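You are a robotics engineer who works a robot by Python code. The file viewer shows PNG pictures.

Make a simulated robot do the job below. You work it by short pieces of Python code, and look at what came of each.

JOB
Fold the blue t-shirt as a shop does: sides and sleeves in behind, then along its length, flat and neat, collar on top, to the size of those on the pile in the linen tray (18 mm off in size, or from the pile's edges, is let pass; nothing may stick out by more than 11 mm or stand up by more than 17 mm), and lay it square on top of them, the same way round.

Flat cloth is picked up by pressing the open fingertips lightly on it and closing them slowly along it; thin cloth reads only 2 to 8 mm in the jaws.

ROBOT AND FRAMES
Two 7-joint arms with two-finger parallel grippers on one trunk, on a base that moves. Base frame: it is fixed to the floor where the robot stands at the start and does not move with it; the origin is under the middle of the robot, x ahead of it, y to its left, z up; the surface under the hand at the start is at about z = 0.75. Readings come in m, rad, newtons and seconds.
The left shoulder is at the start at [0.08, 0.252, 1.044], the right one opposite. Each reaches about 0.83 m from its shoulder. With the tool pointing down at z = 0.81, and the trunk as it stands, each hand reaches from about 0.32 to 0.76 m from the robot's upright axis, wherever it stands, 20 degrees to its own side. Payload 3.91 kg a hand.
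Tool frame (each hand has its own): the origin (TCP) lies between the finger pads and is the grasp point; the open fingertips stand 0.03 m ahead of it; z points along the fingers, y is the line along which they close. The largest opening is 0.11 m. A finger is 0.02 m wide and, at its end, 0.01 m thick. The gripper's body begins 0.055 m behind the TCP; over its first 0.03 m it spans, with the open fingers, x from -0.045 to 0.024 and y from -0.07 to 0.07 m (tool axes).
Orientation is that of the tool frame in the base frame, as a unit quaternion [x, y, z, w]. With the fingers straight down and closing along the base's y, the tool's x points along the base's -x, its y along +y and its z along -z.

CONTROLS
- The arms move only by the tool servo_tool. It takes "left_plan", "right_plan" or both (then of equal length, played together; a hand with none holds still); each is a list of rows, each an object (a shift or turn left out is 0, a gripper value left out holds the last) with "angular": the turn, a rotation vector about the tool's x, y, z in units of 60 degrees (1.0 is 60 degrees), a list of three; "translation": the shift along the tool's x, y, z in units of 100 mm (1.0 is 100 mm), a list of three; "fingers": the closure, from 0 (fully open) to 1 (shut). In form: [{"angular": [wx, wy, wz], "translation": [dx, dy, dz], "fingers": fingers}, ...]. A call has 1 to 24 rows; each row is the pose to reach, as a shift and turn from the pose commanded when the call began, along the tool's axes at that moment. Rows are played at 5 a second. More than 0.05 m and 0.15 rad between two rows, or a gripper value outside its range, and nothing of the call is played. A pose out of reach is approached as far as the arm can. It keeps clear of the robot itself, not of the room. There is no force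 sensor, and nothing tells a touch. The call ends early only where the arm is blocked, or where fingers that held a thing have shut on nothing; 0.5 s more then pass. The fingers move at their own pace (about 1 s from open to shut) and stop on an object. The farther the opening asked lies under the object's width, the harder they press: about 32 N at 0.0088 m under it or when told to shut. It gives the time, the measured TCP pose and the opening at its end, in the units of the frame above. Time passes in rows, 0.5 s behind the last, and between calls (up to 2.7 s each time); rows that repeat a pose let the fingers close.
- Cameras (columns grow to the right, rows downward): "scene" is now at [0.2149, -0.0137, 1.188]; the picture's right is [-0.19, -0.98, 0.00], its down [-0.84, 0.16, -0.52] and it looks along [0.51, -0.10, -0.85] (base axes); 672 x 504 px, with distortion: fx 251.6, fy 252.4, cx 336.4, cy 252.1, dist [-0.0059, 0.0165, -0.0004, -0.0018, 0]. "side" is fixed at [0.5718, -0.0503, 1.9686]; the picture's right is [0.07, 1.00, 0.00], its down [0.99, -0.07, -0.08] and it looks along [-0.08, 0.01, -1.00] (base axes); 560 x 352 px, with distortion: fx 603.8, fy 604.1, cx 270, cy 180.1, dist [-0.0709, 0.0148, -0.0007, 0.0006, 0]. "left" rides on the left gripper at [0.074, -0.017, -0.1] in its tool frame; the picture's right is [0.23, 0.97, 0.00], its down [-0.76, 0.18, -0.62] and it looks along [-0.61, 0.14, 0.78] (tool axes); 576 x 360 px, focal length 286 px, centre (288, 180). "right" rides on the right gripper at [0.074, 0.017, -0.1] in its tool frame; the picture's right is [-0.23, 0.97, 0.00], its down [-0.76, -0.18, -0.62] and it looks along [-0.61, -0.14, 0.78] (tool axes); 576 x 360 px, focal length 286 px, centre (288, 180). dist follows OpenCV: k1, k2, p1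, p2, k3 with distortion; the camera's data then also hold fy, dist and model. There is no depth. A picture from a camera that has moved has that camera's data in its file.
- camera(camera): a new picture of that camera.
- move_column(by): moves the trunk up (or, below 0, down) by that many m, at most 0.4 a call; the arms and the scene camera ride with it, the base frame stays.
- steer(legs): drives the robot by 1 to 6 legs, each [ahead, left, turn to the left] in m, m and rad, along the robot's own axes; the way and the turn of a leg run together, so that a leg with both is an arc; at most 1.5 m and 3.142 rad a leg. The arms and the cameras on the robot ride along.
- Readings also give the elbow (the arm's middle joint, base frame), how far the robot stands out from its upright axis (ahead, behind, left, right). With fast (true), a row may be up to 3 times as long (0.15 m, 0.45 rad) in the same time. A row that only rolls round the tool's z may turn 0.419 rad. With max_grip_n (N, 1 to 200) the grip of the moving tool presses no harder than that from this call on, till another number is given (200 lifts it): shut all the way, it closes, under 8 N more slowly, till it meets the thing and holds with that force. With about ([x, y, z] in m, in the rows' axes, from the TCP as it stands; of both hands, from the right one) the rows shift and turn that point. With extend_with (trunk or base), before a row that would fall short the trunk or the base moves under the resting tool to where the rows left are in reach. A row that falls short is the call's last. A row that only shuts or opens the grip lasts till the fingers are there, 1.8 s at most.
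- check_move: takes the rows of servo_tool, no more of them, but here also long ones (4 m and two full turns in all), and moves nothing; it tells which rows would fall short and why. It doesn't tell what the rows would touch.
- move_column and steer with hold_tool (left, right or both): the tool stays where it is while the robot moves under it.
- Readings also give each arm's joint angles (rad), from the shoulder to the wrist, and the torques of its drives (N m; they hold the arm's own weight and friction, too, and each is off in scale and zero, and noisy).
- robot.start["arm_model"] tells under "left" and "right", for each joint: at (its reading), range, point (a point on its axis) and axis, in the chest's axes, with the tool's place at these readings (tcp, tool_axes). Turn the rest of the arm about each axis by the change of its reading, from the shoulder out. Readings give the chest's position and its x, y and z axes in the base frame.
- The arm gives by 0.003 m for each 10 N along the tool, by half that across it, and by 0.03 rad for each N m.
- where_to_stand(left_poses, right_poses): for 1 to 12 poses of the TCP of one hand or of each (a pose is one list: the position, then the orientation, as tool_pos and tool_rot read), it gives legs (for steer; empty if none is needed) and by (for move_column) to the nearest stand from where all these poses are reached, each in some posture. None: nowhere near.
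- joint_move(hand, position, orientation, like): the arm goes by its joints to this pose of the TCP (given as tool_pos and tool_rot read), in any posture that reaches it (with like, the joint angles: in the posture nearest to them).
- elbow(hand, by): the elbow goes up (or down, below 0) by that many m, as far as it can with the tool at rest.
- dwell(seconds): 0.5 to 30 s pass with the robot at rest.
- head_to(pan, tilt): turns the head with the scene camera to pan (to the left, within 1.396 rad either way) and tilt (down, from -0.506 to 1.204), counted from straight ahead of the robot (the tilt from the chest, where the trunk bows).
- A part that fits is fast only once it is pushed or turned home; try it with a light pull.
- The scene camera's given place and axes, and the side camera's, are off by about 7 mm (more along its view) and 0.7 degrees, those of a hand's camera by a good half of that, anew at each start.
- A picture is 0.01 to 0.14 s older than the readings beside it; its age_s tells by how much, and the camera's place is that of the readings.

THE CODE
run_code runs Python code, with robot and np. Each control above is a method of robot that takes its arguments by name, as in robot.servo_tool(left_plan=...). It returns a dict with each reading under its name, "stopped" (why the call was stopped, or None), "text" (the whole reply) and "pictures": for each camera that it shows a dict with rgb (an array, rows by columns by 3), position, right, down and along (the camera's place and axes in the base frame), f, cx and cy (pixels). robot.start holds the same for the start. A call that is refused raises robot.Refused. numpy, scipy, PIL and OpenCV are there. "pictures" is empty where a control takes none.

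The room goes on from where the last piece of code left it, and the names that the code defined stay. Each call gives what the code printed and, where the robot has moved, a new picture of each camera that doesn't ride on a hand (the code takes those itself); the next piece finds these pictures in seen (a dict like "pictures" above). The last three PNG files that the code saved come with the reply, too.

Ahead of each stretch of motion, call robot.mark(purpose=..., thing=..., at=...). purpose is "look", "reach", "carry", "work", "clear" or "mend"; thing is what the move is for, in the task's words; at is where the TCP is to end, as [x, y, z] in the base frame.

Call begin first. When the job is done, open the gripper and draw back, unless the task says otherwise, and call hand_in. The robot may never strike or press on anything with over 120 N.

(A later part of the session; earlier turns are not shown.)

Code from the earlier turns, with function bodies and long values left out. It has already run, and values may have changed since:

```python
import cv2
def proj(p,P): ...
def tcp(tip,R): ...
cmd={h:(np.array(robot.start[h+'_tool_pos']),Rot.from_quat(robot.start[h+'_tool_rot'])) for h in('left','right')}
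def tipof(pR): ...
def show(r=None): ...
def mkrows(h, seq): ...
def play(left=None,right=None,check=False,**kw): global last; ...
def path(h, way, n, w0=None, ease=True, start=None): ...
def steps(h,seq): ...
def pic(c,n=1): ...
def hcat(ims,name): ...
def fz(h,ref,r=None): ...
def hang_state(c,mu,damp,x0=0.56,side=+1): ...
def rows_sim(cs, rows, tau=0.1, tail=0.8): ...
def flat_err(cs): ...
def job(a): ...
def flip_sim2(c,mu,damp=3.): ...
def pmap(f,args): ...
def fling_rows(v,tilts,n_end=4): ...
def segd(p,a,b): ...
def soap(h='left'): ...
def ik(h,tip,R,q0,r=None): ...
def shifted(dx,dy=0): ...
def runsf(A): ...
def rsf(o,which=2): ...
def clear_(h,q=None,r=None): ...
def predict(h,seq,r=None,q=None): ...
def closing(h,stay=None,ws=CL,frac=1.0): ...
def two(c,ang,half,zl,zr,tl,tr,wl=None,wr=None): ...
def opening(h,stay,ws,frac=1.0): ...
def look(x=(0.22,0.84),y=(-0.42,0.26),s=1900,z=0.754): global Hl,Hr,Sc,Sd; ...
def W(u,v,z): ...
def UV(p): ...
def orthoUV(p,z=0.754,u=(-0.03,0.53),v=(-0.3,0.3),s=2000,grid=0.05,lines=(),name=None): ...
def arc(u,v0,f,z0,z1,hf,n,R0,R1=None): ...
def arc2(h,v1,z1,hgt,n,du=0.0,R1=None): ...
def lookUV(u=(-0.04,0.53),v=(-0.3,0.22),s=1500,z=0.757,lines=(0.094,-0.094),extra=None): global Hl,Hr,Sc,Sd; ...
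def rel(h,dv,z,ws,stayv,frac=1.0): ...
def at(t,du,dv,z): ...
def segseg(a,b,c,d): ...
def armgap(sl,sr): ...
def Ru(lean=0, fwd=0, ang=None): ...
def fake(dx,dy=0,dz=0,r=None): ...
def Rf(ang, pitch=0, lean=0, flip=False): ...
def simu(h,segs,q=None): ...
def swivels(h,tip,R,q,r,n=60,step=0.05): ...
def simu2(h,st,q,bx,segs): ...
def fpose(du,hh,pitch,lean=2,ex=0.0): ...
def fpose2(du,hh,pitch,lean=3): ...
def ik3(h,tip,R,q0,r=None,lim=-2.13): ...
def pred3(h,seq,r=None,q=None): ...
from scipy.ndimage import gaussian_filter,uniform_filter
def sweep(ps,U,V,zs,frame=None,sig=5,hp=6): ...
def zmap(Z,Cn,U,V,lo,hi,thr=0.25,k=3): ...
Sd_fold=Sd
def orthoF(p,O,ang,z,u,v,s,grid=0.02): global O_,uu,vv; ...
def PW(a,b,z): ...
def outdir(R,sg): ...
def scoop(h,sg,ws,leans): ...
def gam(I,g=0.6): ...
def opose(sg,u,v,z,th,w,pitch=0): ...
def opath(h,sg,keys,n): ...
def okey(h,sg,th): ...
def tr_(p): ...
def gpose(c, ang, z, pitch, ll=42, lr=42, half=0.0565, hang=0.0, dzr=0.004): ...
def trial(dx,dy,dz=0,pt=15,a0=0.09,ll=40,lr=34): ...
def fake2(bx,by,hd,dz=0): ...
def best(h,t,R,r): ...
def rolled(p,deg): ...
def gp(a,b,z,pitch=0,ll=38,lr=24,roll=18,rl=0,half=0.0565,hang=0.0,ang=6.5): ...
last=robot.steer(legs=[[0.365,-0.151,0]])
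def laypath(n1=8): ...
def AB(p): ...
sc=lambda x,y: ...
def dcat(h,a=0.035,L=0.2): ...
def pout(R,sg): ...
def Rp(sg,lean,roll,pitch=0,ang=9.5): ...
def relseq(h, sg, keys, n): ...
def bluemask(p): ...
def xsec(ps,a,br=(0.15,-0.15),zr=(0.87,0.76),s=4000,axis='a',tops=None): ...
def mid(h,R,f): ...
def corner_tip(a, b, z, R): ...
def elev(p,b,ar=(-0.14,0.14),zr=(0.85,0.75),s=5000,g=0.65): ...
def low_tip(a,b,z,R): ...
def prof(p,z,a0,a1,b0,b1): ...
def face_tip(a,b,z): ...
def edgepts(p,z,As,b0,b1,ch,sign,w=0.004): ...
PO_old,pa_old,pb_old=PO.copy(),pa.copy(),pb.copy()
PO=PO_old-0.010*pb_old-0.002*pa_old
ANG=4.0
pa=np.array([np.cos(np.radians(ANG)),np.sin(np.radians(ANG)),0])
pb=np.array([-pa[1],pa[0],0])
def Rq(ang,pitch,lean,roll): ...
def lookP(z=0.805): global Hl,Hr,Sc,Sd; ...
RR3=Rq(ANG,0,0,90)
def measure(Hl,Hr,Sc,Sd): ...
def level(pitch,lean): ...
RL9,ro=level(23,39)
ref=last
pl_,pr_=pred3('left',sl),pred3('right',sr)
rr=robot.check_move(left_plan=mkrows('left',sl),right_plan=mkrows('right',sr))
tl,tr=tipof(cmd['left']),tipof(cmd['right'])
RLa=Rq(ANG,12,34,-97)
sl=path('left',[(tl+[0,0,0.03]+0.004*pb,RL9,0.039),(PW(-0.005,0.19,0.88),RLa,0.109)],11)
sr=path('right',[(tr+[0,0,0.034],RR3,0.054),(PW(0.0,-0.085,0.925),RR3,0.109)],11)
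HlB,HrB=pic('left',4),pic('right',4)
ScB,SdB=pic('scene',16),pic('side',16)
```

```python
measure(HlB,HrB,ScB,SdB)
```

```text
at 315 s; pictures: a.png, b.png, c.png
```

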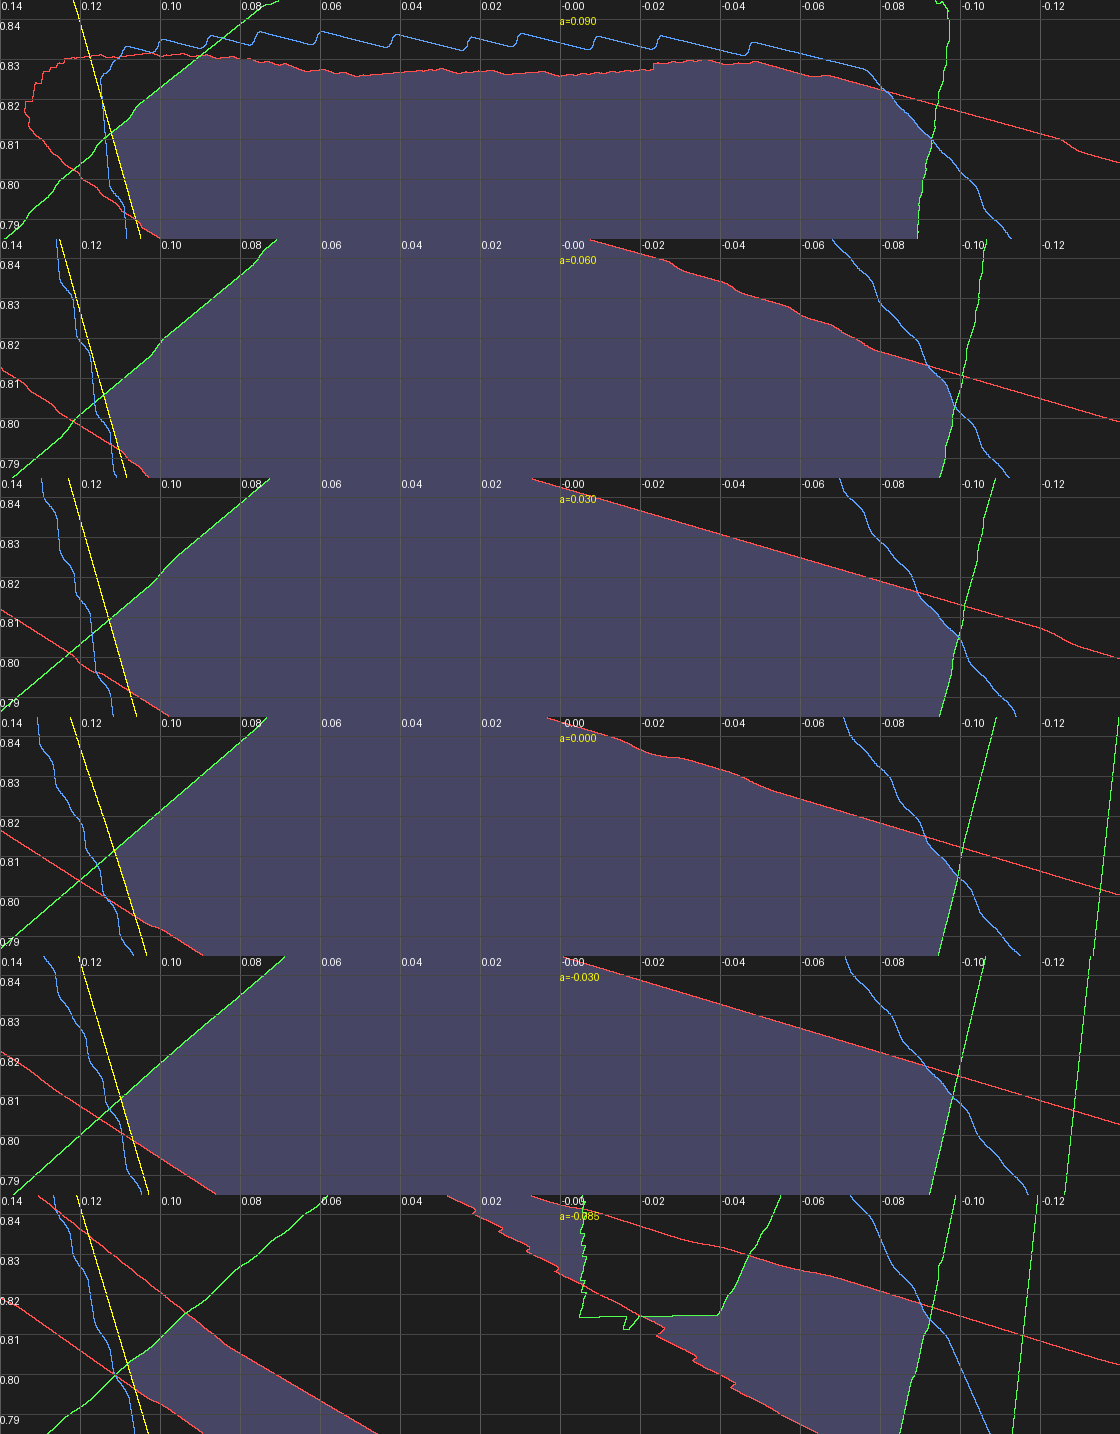

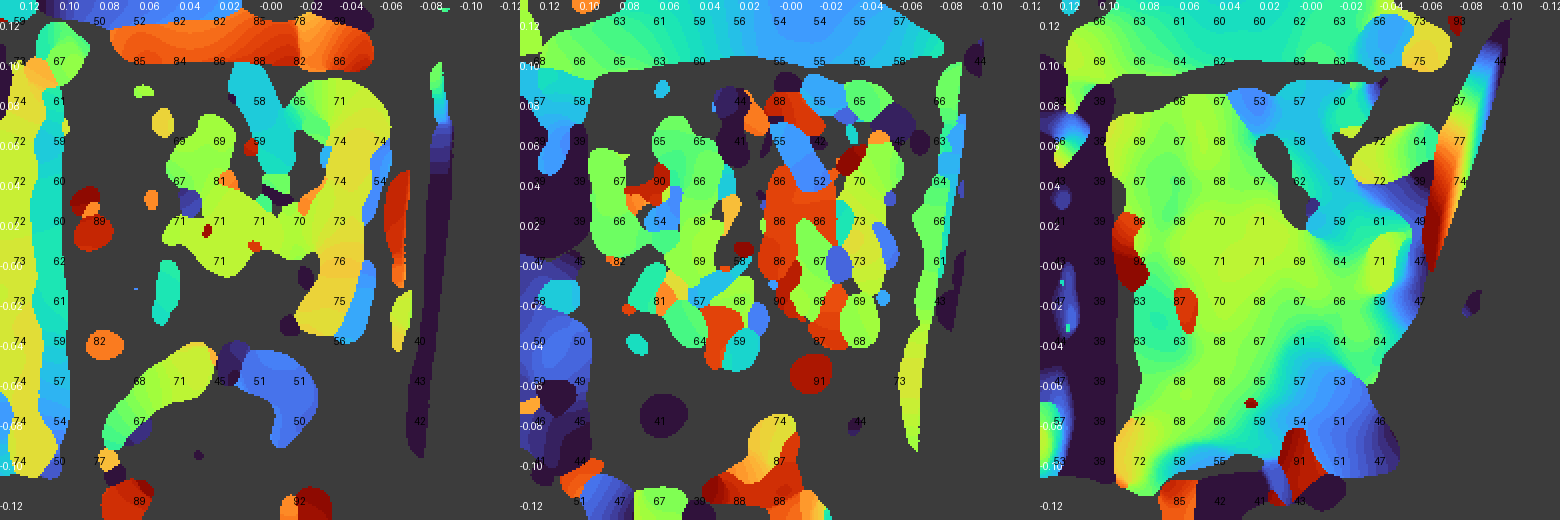

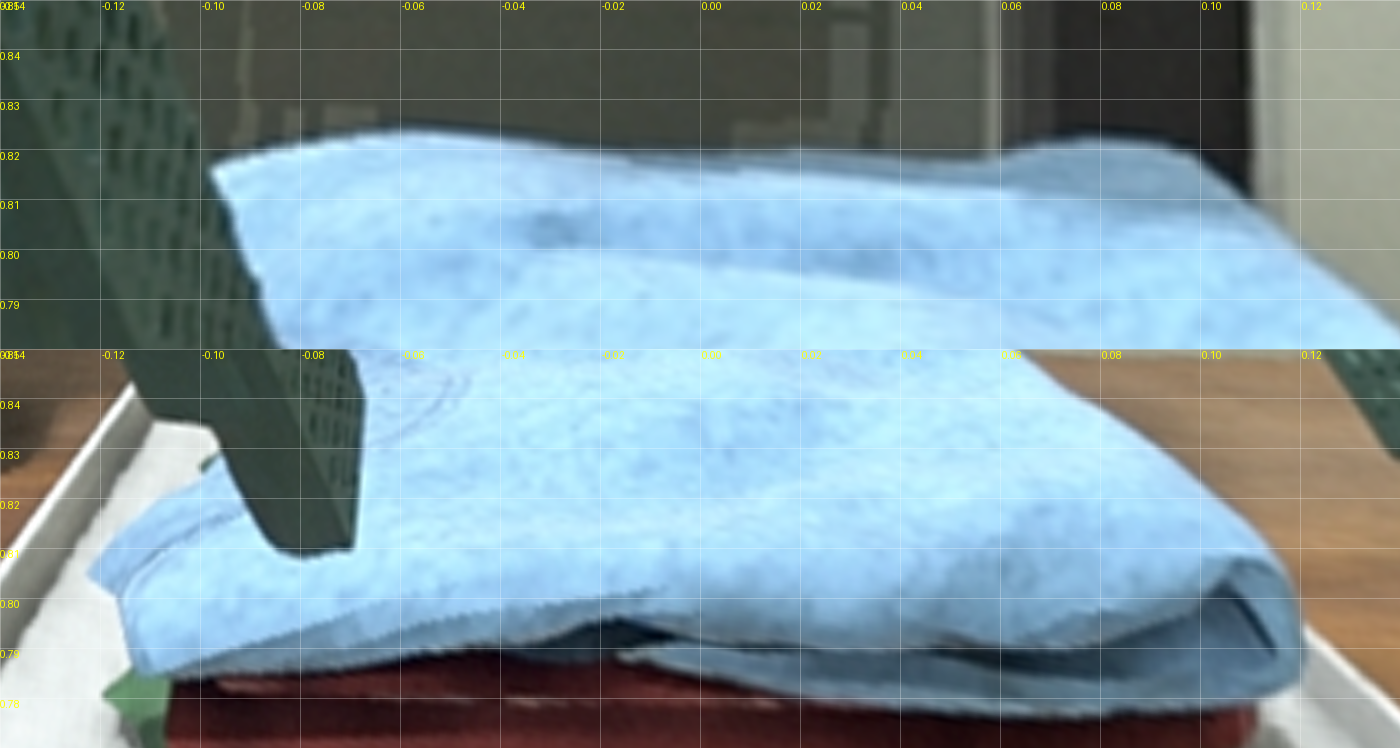

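```python
def profF(p,O,a_,b_,z,a0,a1,b0,b1):
    B=np.arange(b0,b1,0.00025);A=np.arange(a0,a1,0.002);P=O+A[:,None,None]*a_+B[None,:,None]*b_+[0,0,z]
    uv=proj(p,P).astype(np.float32);return B,cv2.remap(p['rgb'].astype(np.float32),uv[...,0],uv[...,1],cv2.INTER_CUBIC).mean(0)
def cross(B,v,lo=None):
    hi=np.percentile(v,92);lo=np.percentile(v,8);m=(hi+lo)/2;i=np.where((v[:-1]>m)&(v[1:]<=m))[0];return B[i[0]] if len(i) else np.nan
print('a  | green then, now (z .76) | red then (z .776) | blue now (z .793 / .803)')
for a in (-0.095,-0.08,-0.06,-0.04,-0.02,0,0.02,0.04,0.06,0.08):
    row_=[]
    for p,F_ in ((Sd_fold,(PO_old,pa_old,pb_old)),(SdB,(PO,pa,pb))):
        B,I=profF(p,*F_,0.76,a-0.004,a+0.005,0.092,0.118);v=I[:,0];g=np.gradient(gaussian_filter(v,3))
        gm=(I[:,1]-I[:,0]);k=np.where(gm>6)[0];k=k[-1] if len(k) else 0;w=slice(max(k-14,0),k+10);row_.append(B[w][g[w].argmax()])
    B,I=profF(Sd_fold,PO_old,pa_old,pb_old,0.776,a-0.004,a+0.005,0.088,0.106);d=I[:,0]-I[:,1];i=np.where(d<0.5*(d[16]+d.min()))[0];i=i[i>16][0];row_.append(B[i])
    for z in (0.793,0.803):
        B,I=profF(SdB,PO,pa,pb,z,a-0.004,a+0.005,0.098,0.118);g=np.gradient(gaussian_filter(I[:,2],3));row_.append(B[g.argmin()])
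    print(a,np.round(row_,4))
A1=orthoF(dict(Sd_fold,rgb=gam(Sd_fold['rgb'],0.6)),PO_old,6.5,0.78,(-0.14,0.13),(-0.08,0.13),3200)
A2=orthoF(dict(SdB,rgb=gam(SdB['rgb'],0.6)),PO,ANG,0.78,(-0.14,0.13),(-0.08,0.13),3200)
hcat([A1,A2],'a.png')
```

```text
a  | green then, now (z .76) | red then (z .776) | blue now (z .793 / .803)
-0.095 [0.1083 0.1083 0.0978 0.1055 0.1085]
-0.08 [0.1073 0.1068 0.0972 0.1042 0.1073]
-0.06 [0.106  0.1058 0.0968 0.105  0.108 ]
-0.04 [0.1048 0.1048 0.0962 0.1048 0.1078]
-0.02 [0.1035 0.104  0.0958 0.1038 0.1068]
0 [0.1023 0.1028 0.0958 0.1052 0.1083]
0.02 [0.1013 0.1028 0.0955 0.1078 0.1108]
0.04 [0.1005 0.1023 0.0958 0.107  0.11  ]
0.06 [0.0992 0.1025 0.0955 0.1085 0.1115]
0.08 [0.098  0.1005 0.095  0.1032 0.106 ]
at 315 s; pictures: a.png
```

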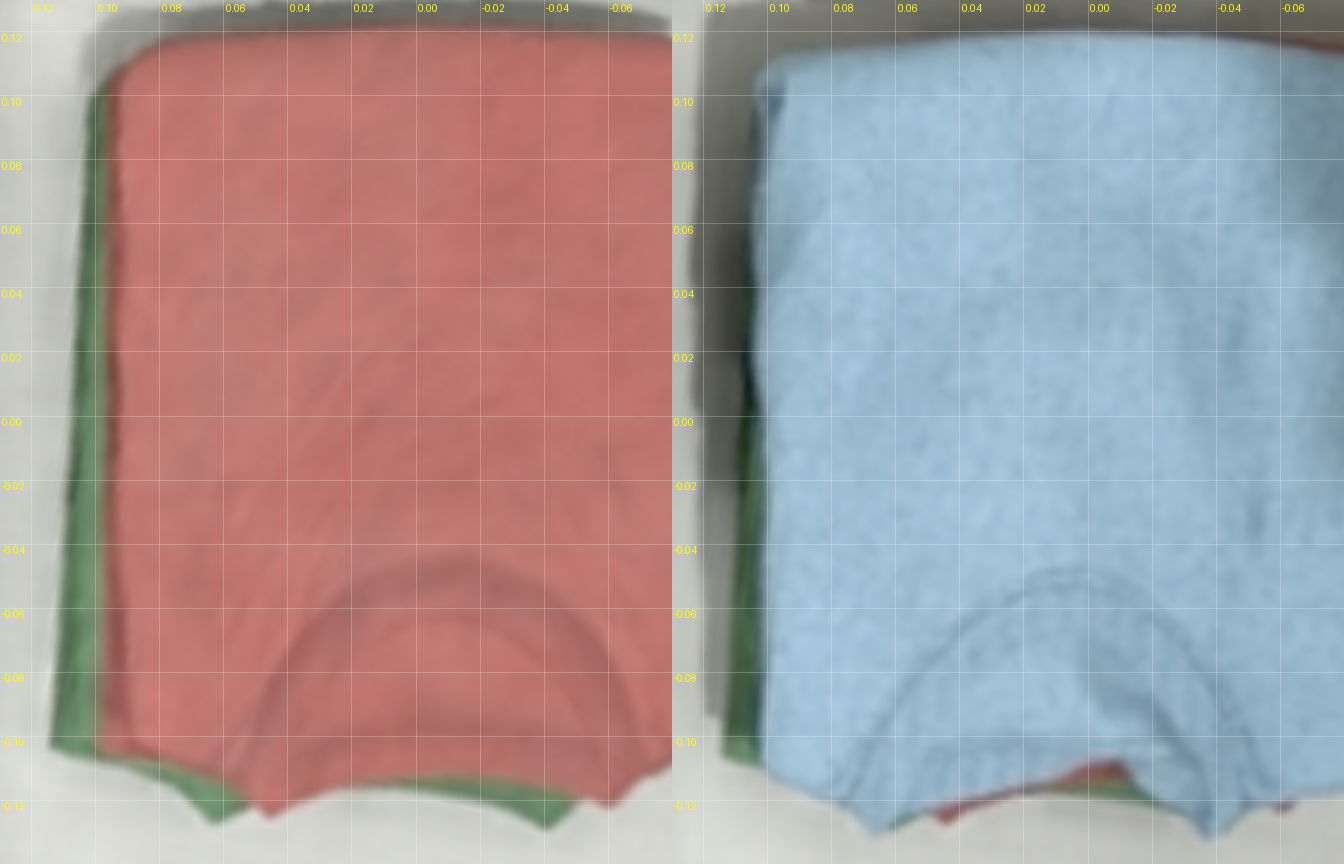

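```python
sl=path('left',[(PW(-0.04,0.27,0.96),RLa,None)],8)
sr=path('right',[(PW(-0.03,-0.085,1.005),Rq(ANG,12,0,90),None)],8)
pl_,pr_=pred3('left',sl),pred3('right',sr);print(pl_,pr_)
if pl_[3]<0.002 and pr_[3]<0.002 and min(pl_[0]+pr_[0])>0.13 and pr_[1][1]>-0.75:
    robot.mark(purpose='clear',thing='folded blue t-shirt on the pile',at=[float(x) for x in tcp(sr[-1][0],sr[-1][1])])
    r=play(sl,sr);show();lookP(0.812)
```

```text
([0.261, 0.264, 0.267, 0.272, 0.277, 0.282, 0.286, 0.288], array([0.443, 0.172, 1.209]), array([ 1.82,  0.46, -1.8 ,  1.81,  1.36, -0.73, -0.01]), np.float64(0.0001)) ([0.196, 0.2, 0.206, 0.213, 0.22, 0.227, 0.233, 0.237], array([ 0.307, -0.727,  1.141]), array([ 1.3 ,  1.02, -0.84,  1.74,  1.23, -1.67, -1.09]), np.float64(0.0002))
t 316.9 stopped None base [0.0991, -0.2014, -0.001]
left tip [ 0.5803 -0.2338  0.9613] err mm [-2.  -0.2  1.3] rot [-0.002  0.003 -0.002] w 0.1088 elb [0.443, 0.173, 1.21] q [1.82, 0.47, -1.8, 1.82, 1.35, -0.73, -0.01] tq [22.53, -1.12, 5.18, -1.74, 0.13, 0.44, -0.18]
right tip [ 0.6166 -0.5867  1.0059] err mm [-0.6  0.5  0.9] rot [-0.003 -0.002 -0.002] w 0.1094 elb [0.3069, -0.7271, 1.14] q [1.29, 1.02, -0.83, 1.74, 1.22, -1.68, -1.08] tq [14.88, 4.75, 7.28, 0.4, 0.03, 0.05, 0.16]
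at 317 s; pictures: scene, side, c.png, b.png, a.png
```

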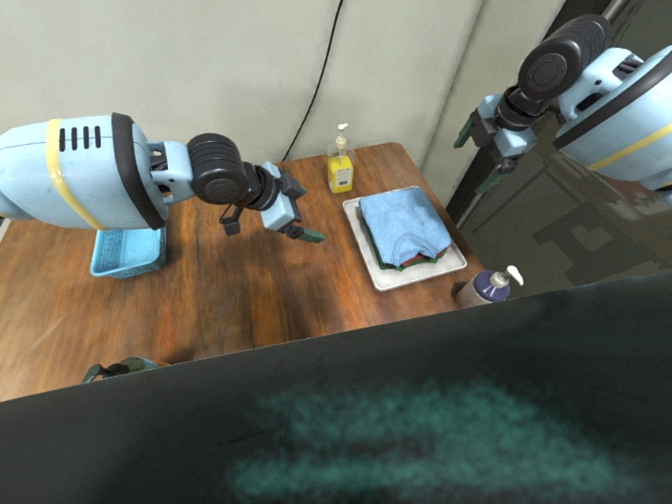

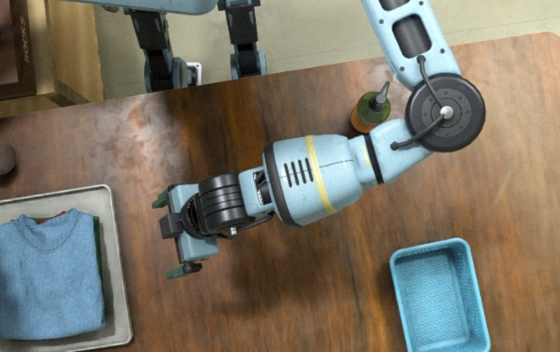

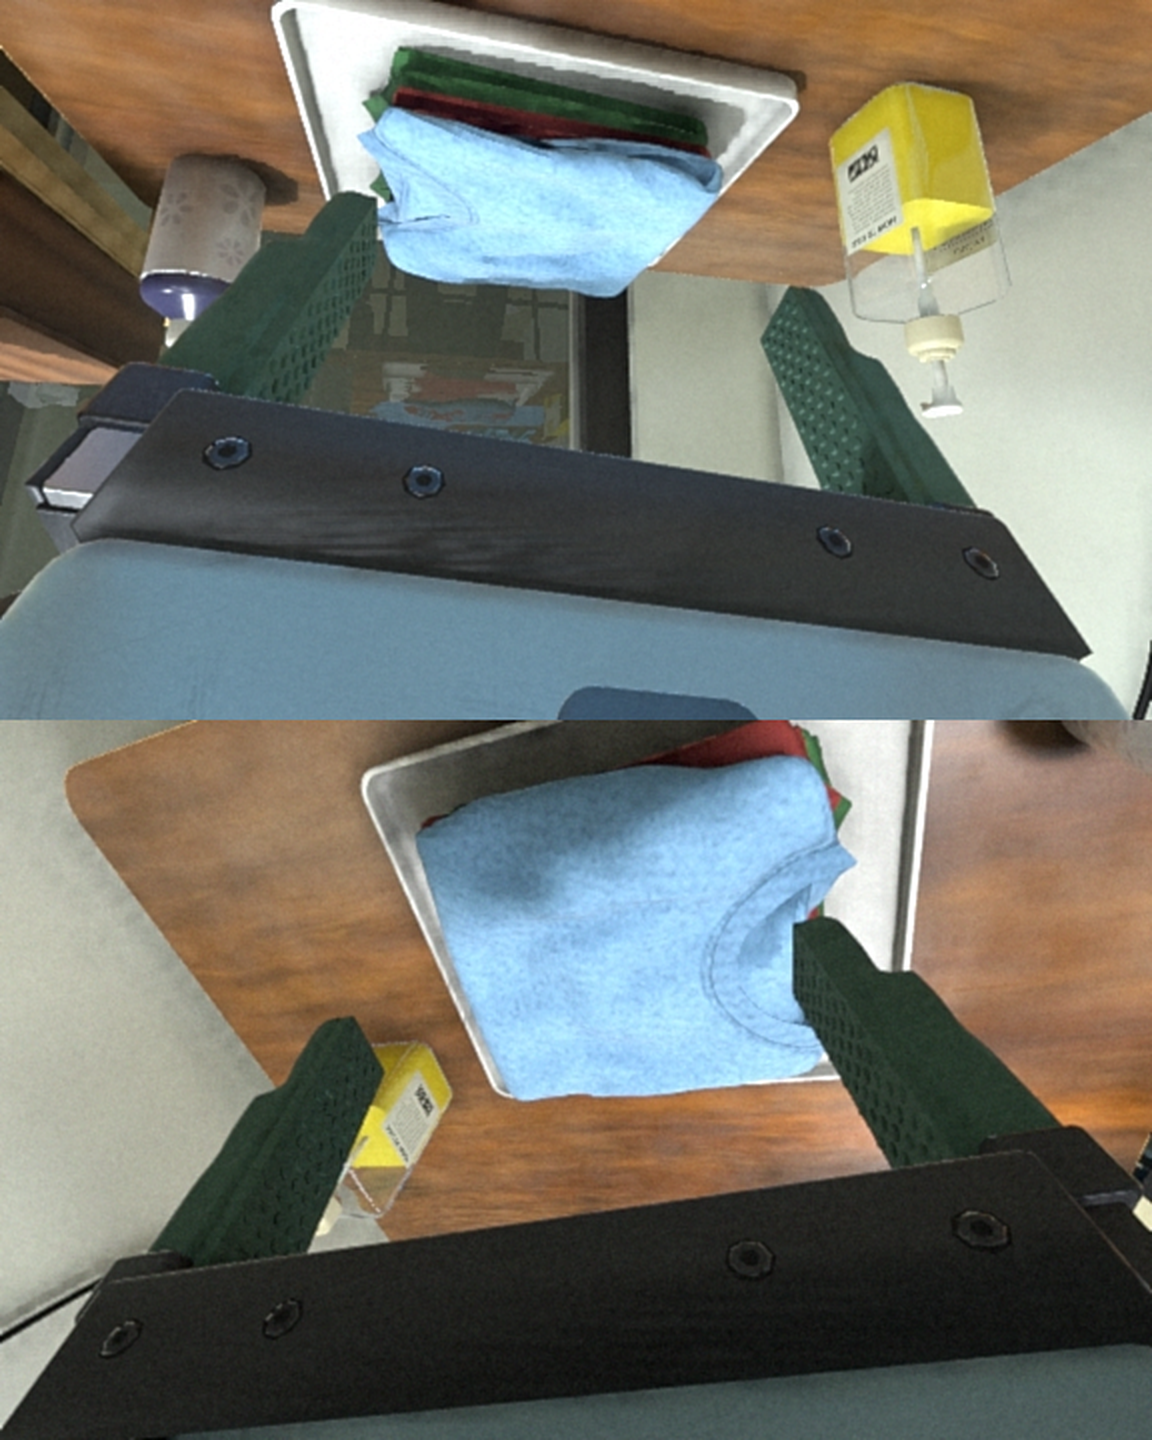

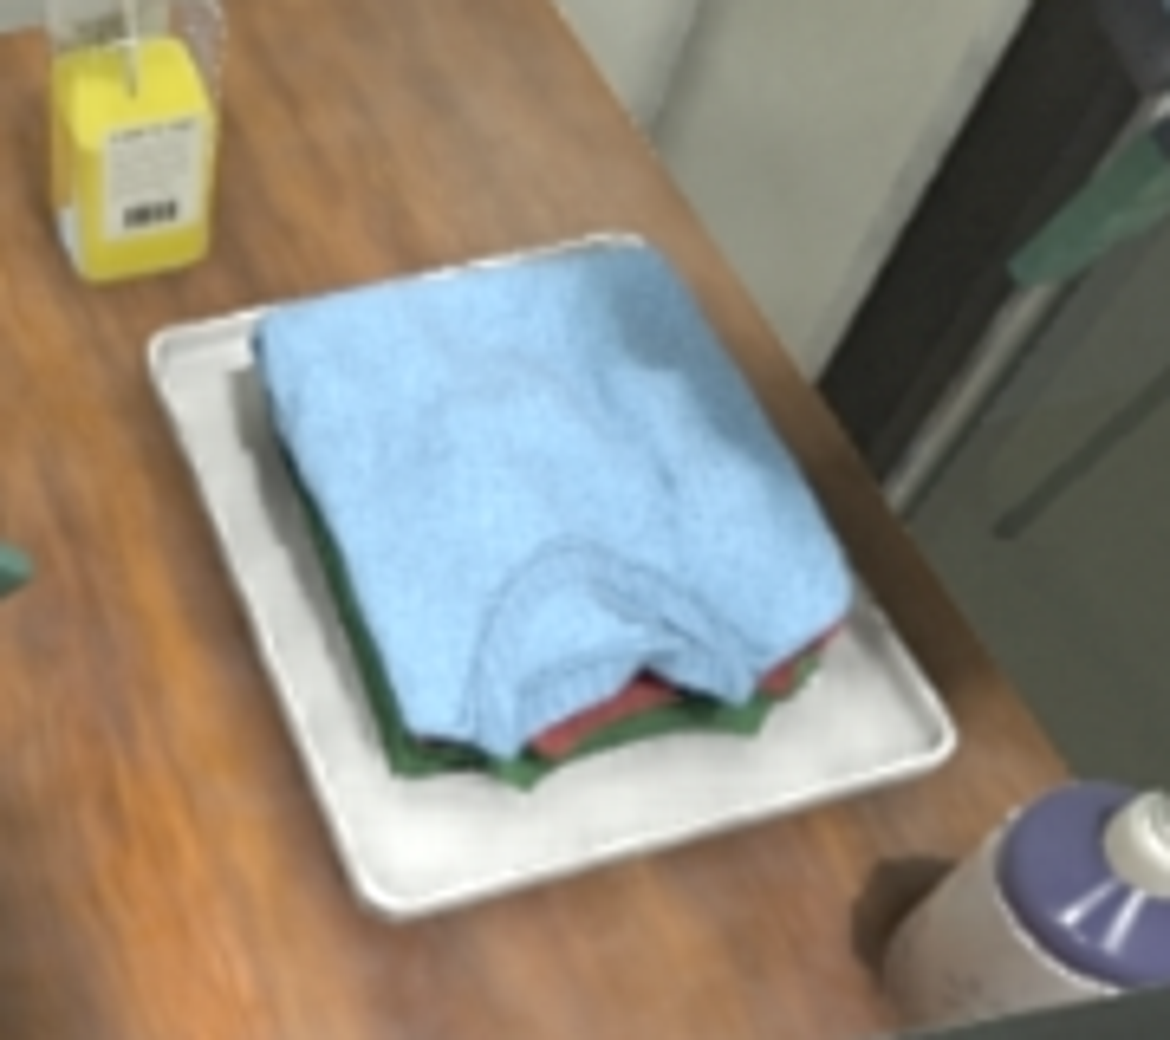

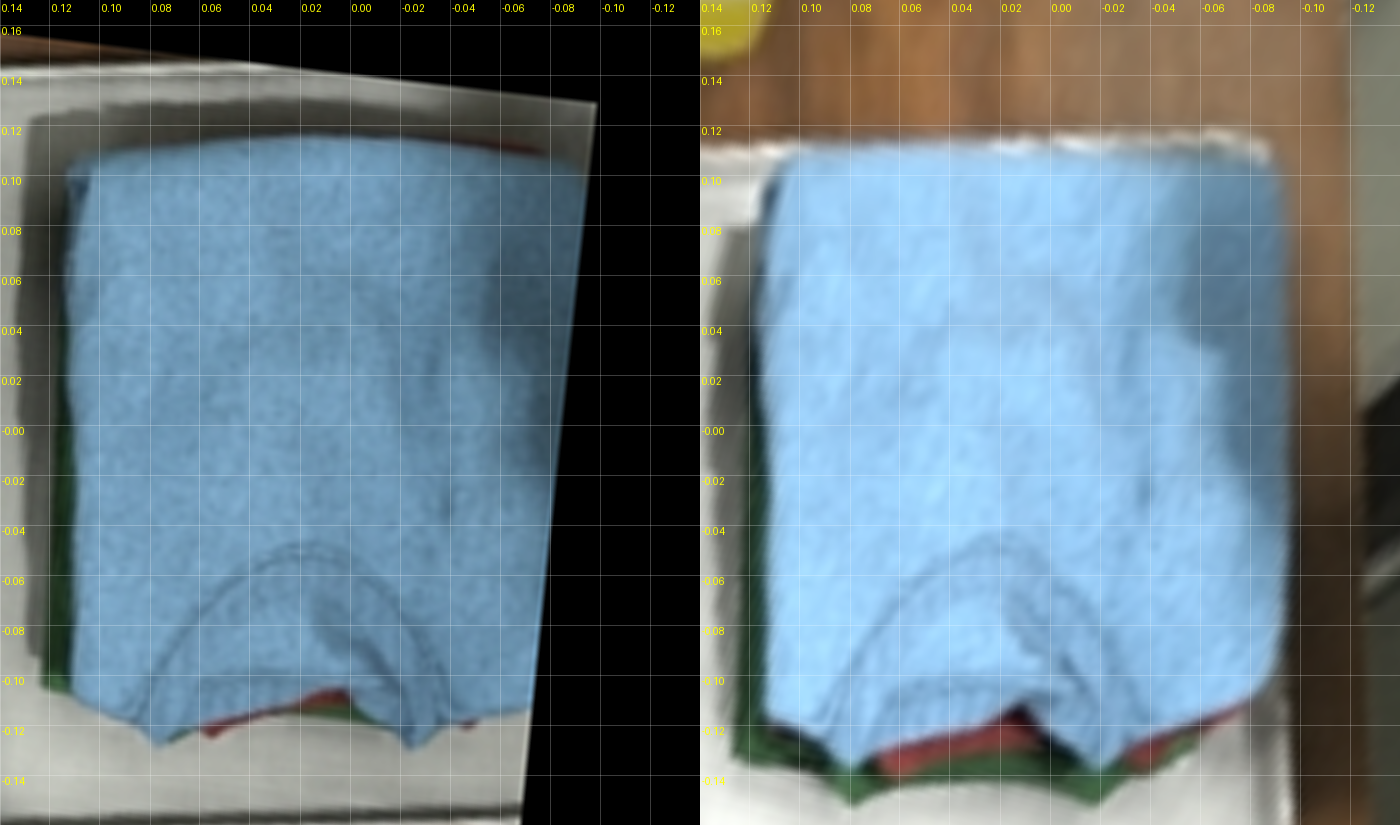

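Request:
hand_in()

```text
Handed in.
```

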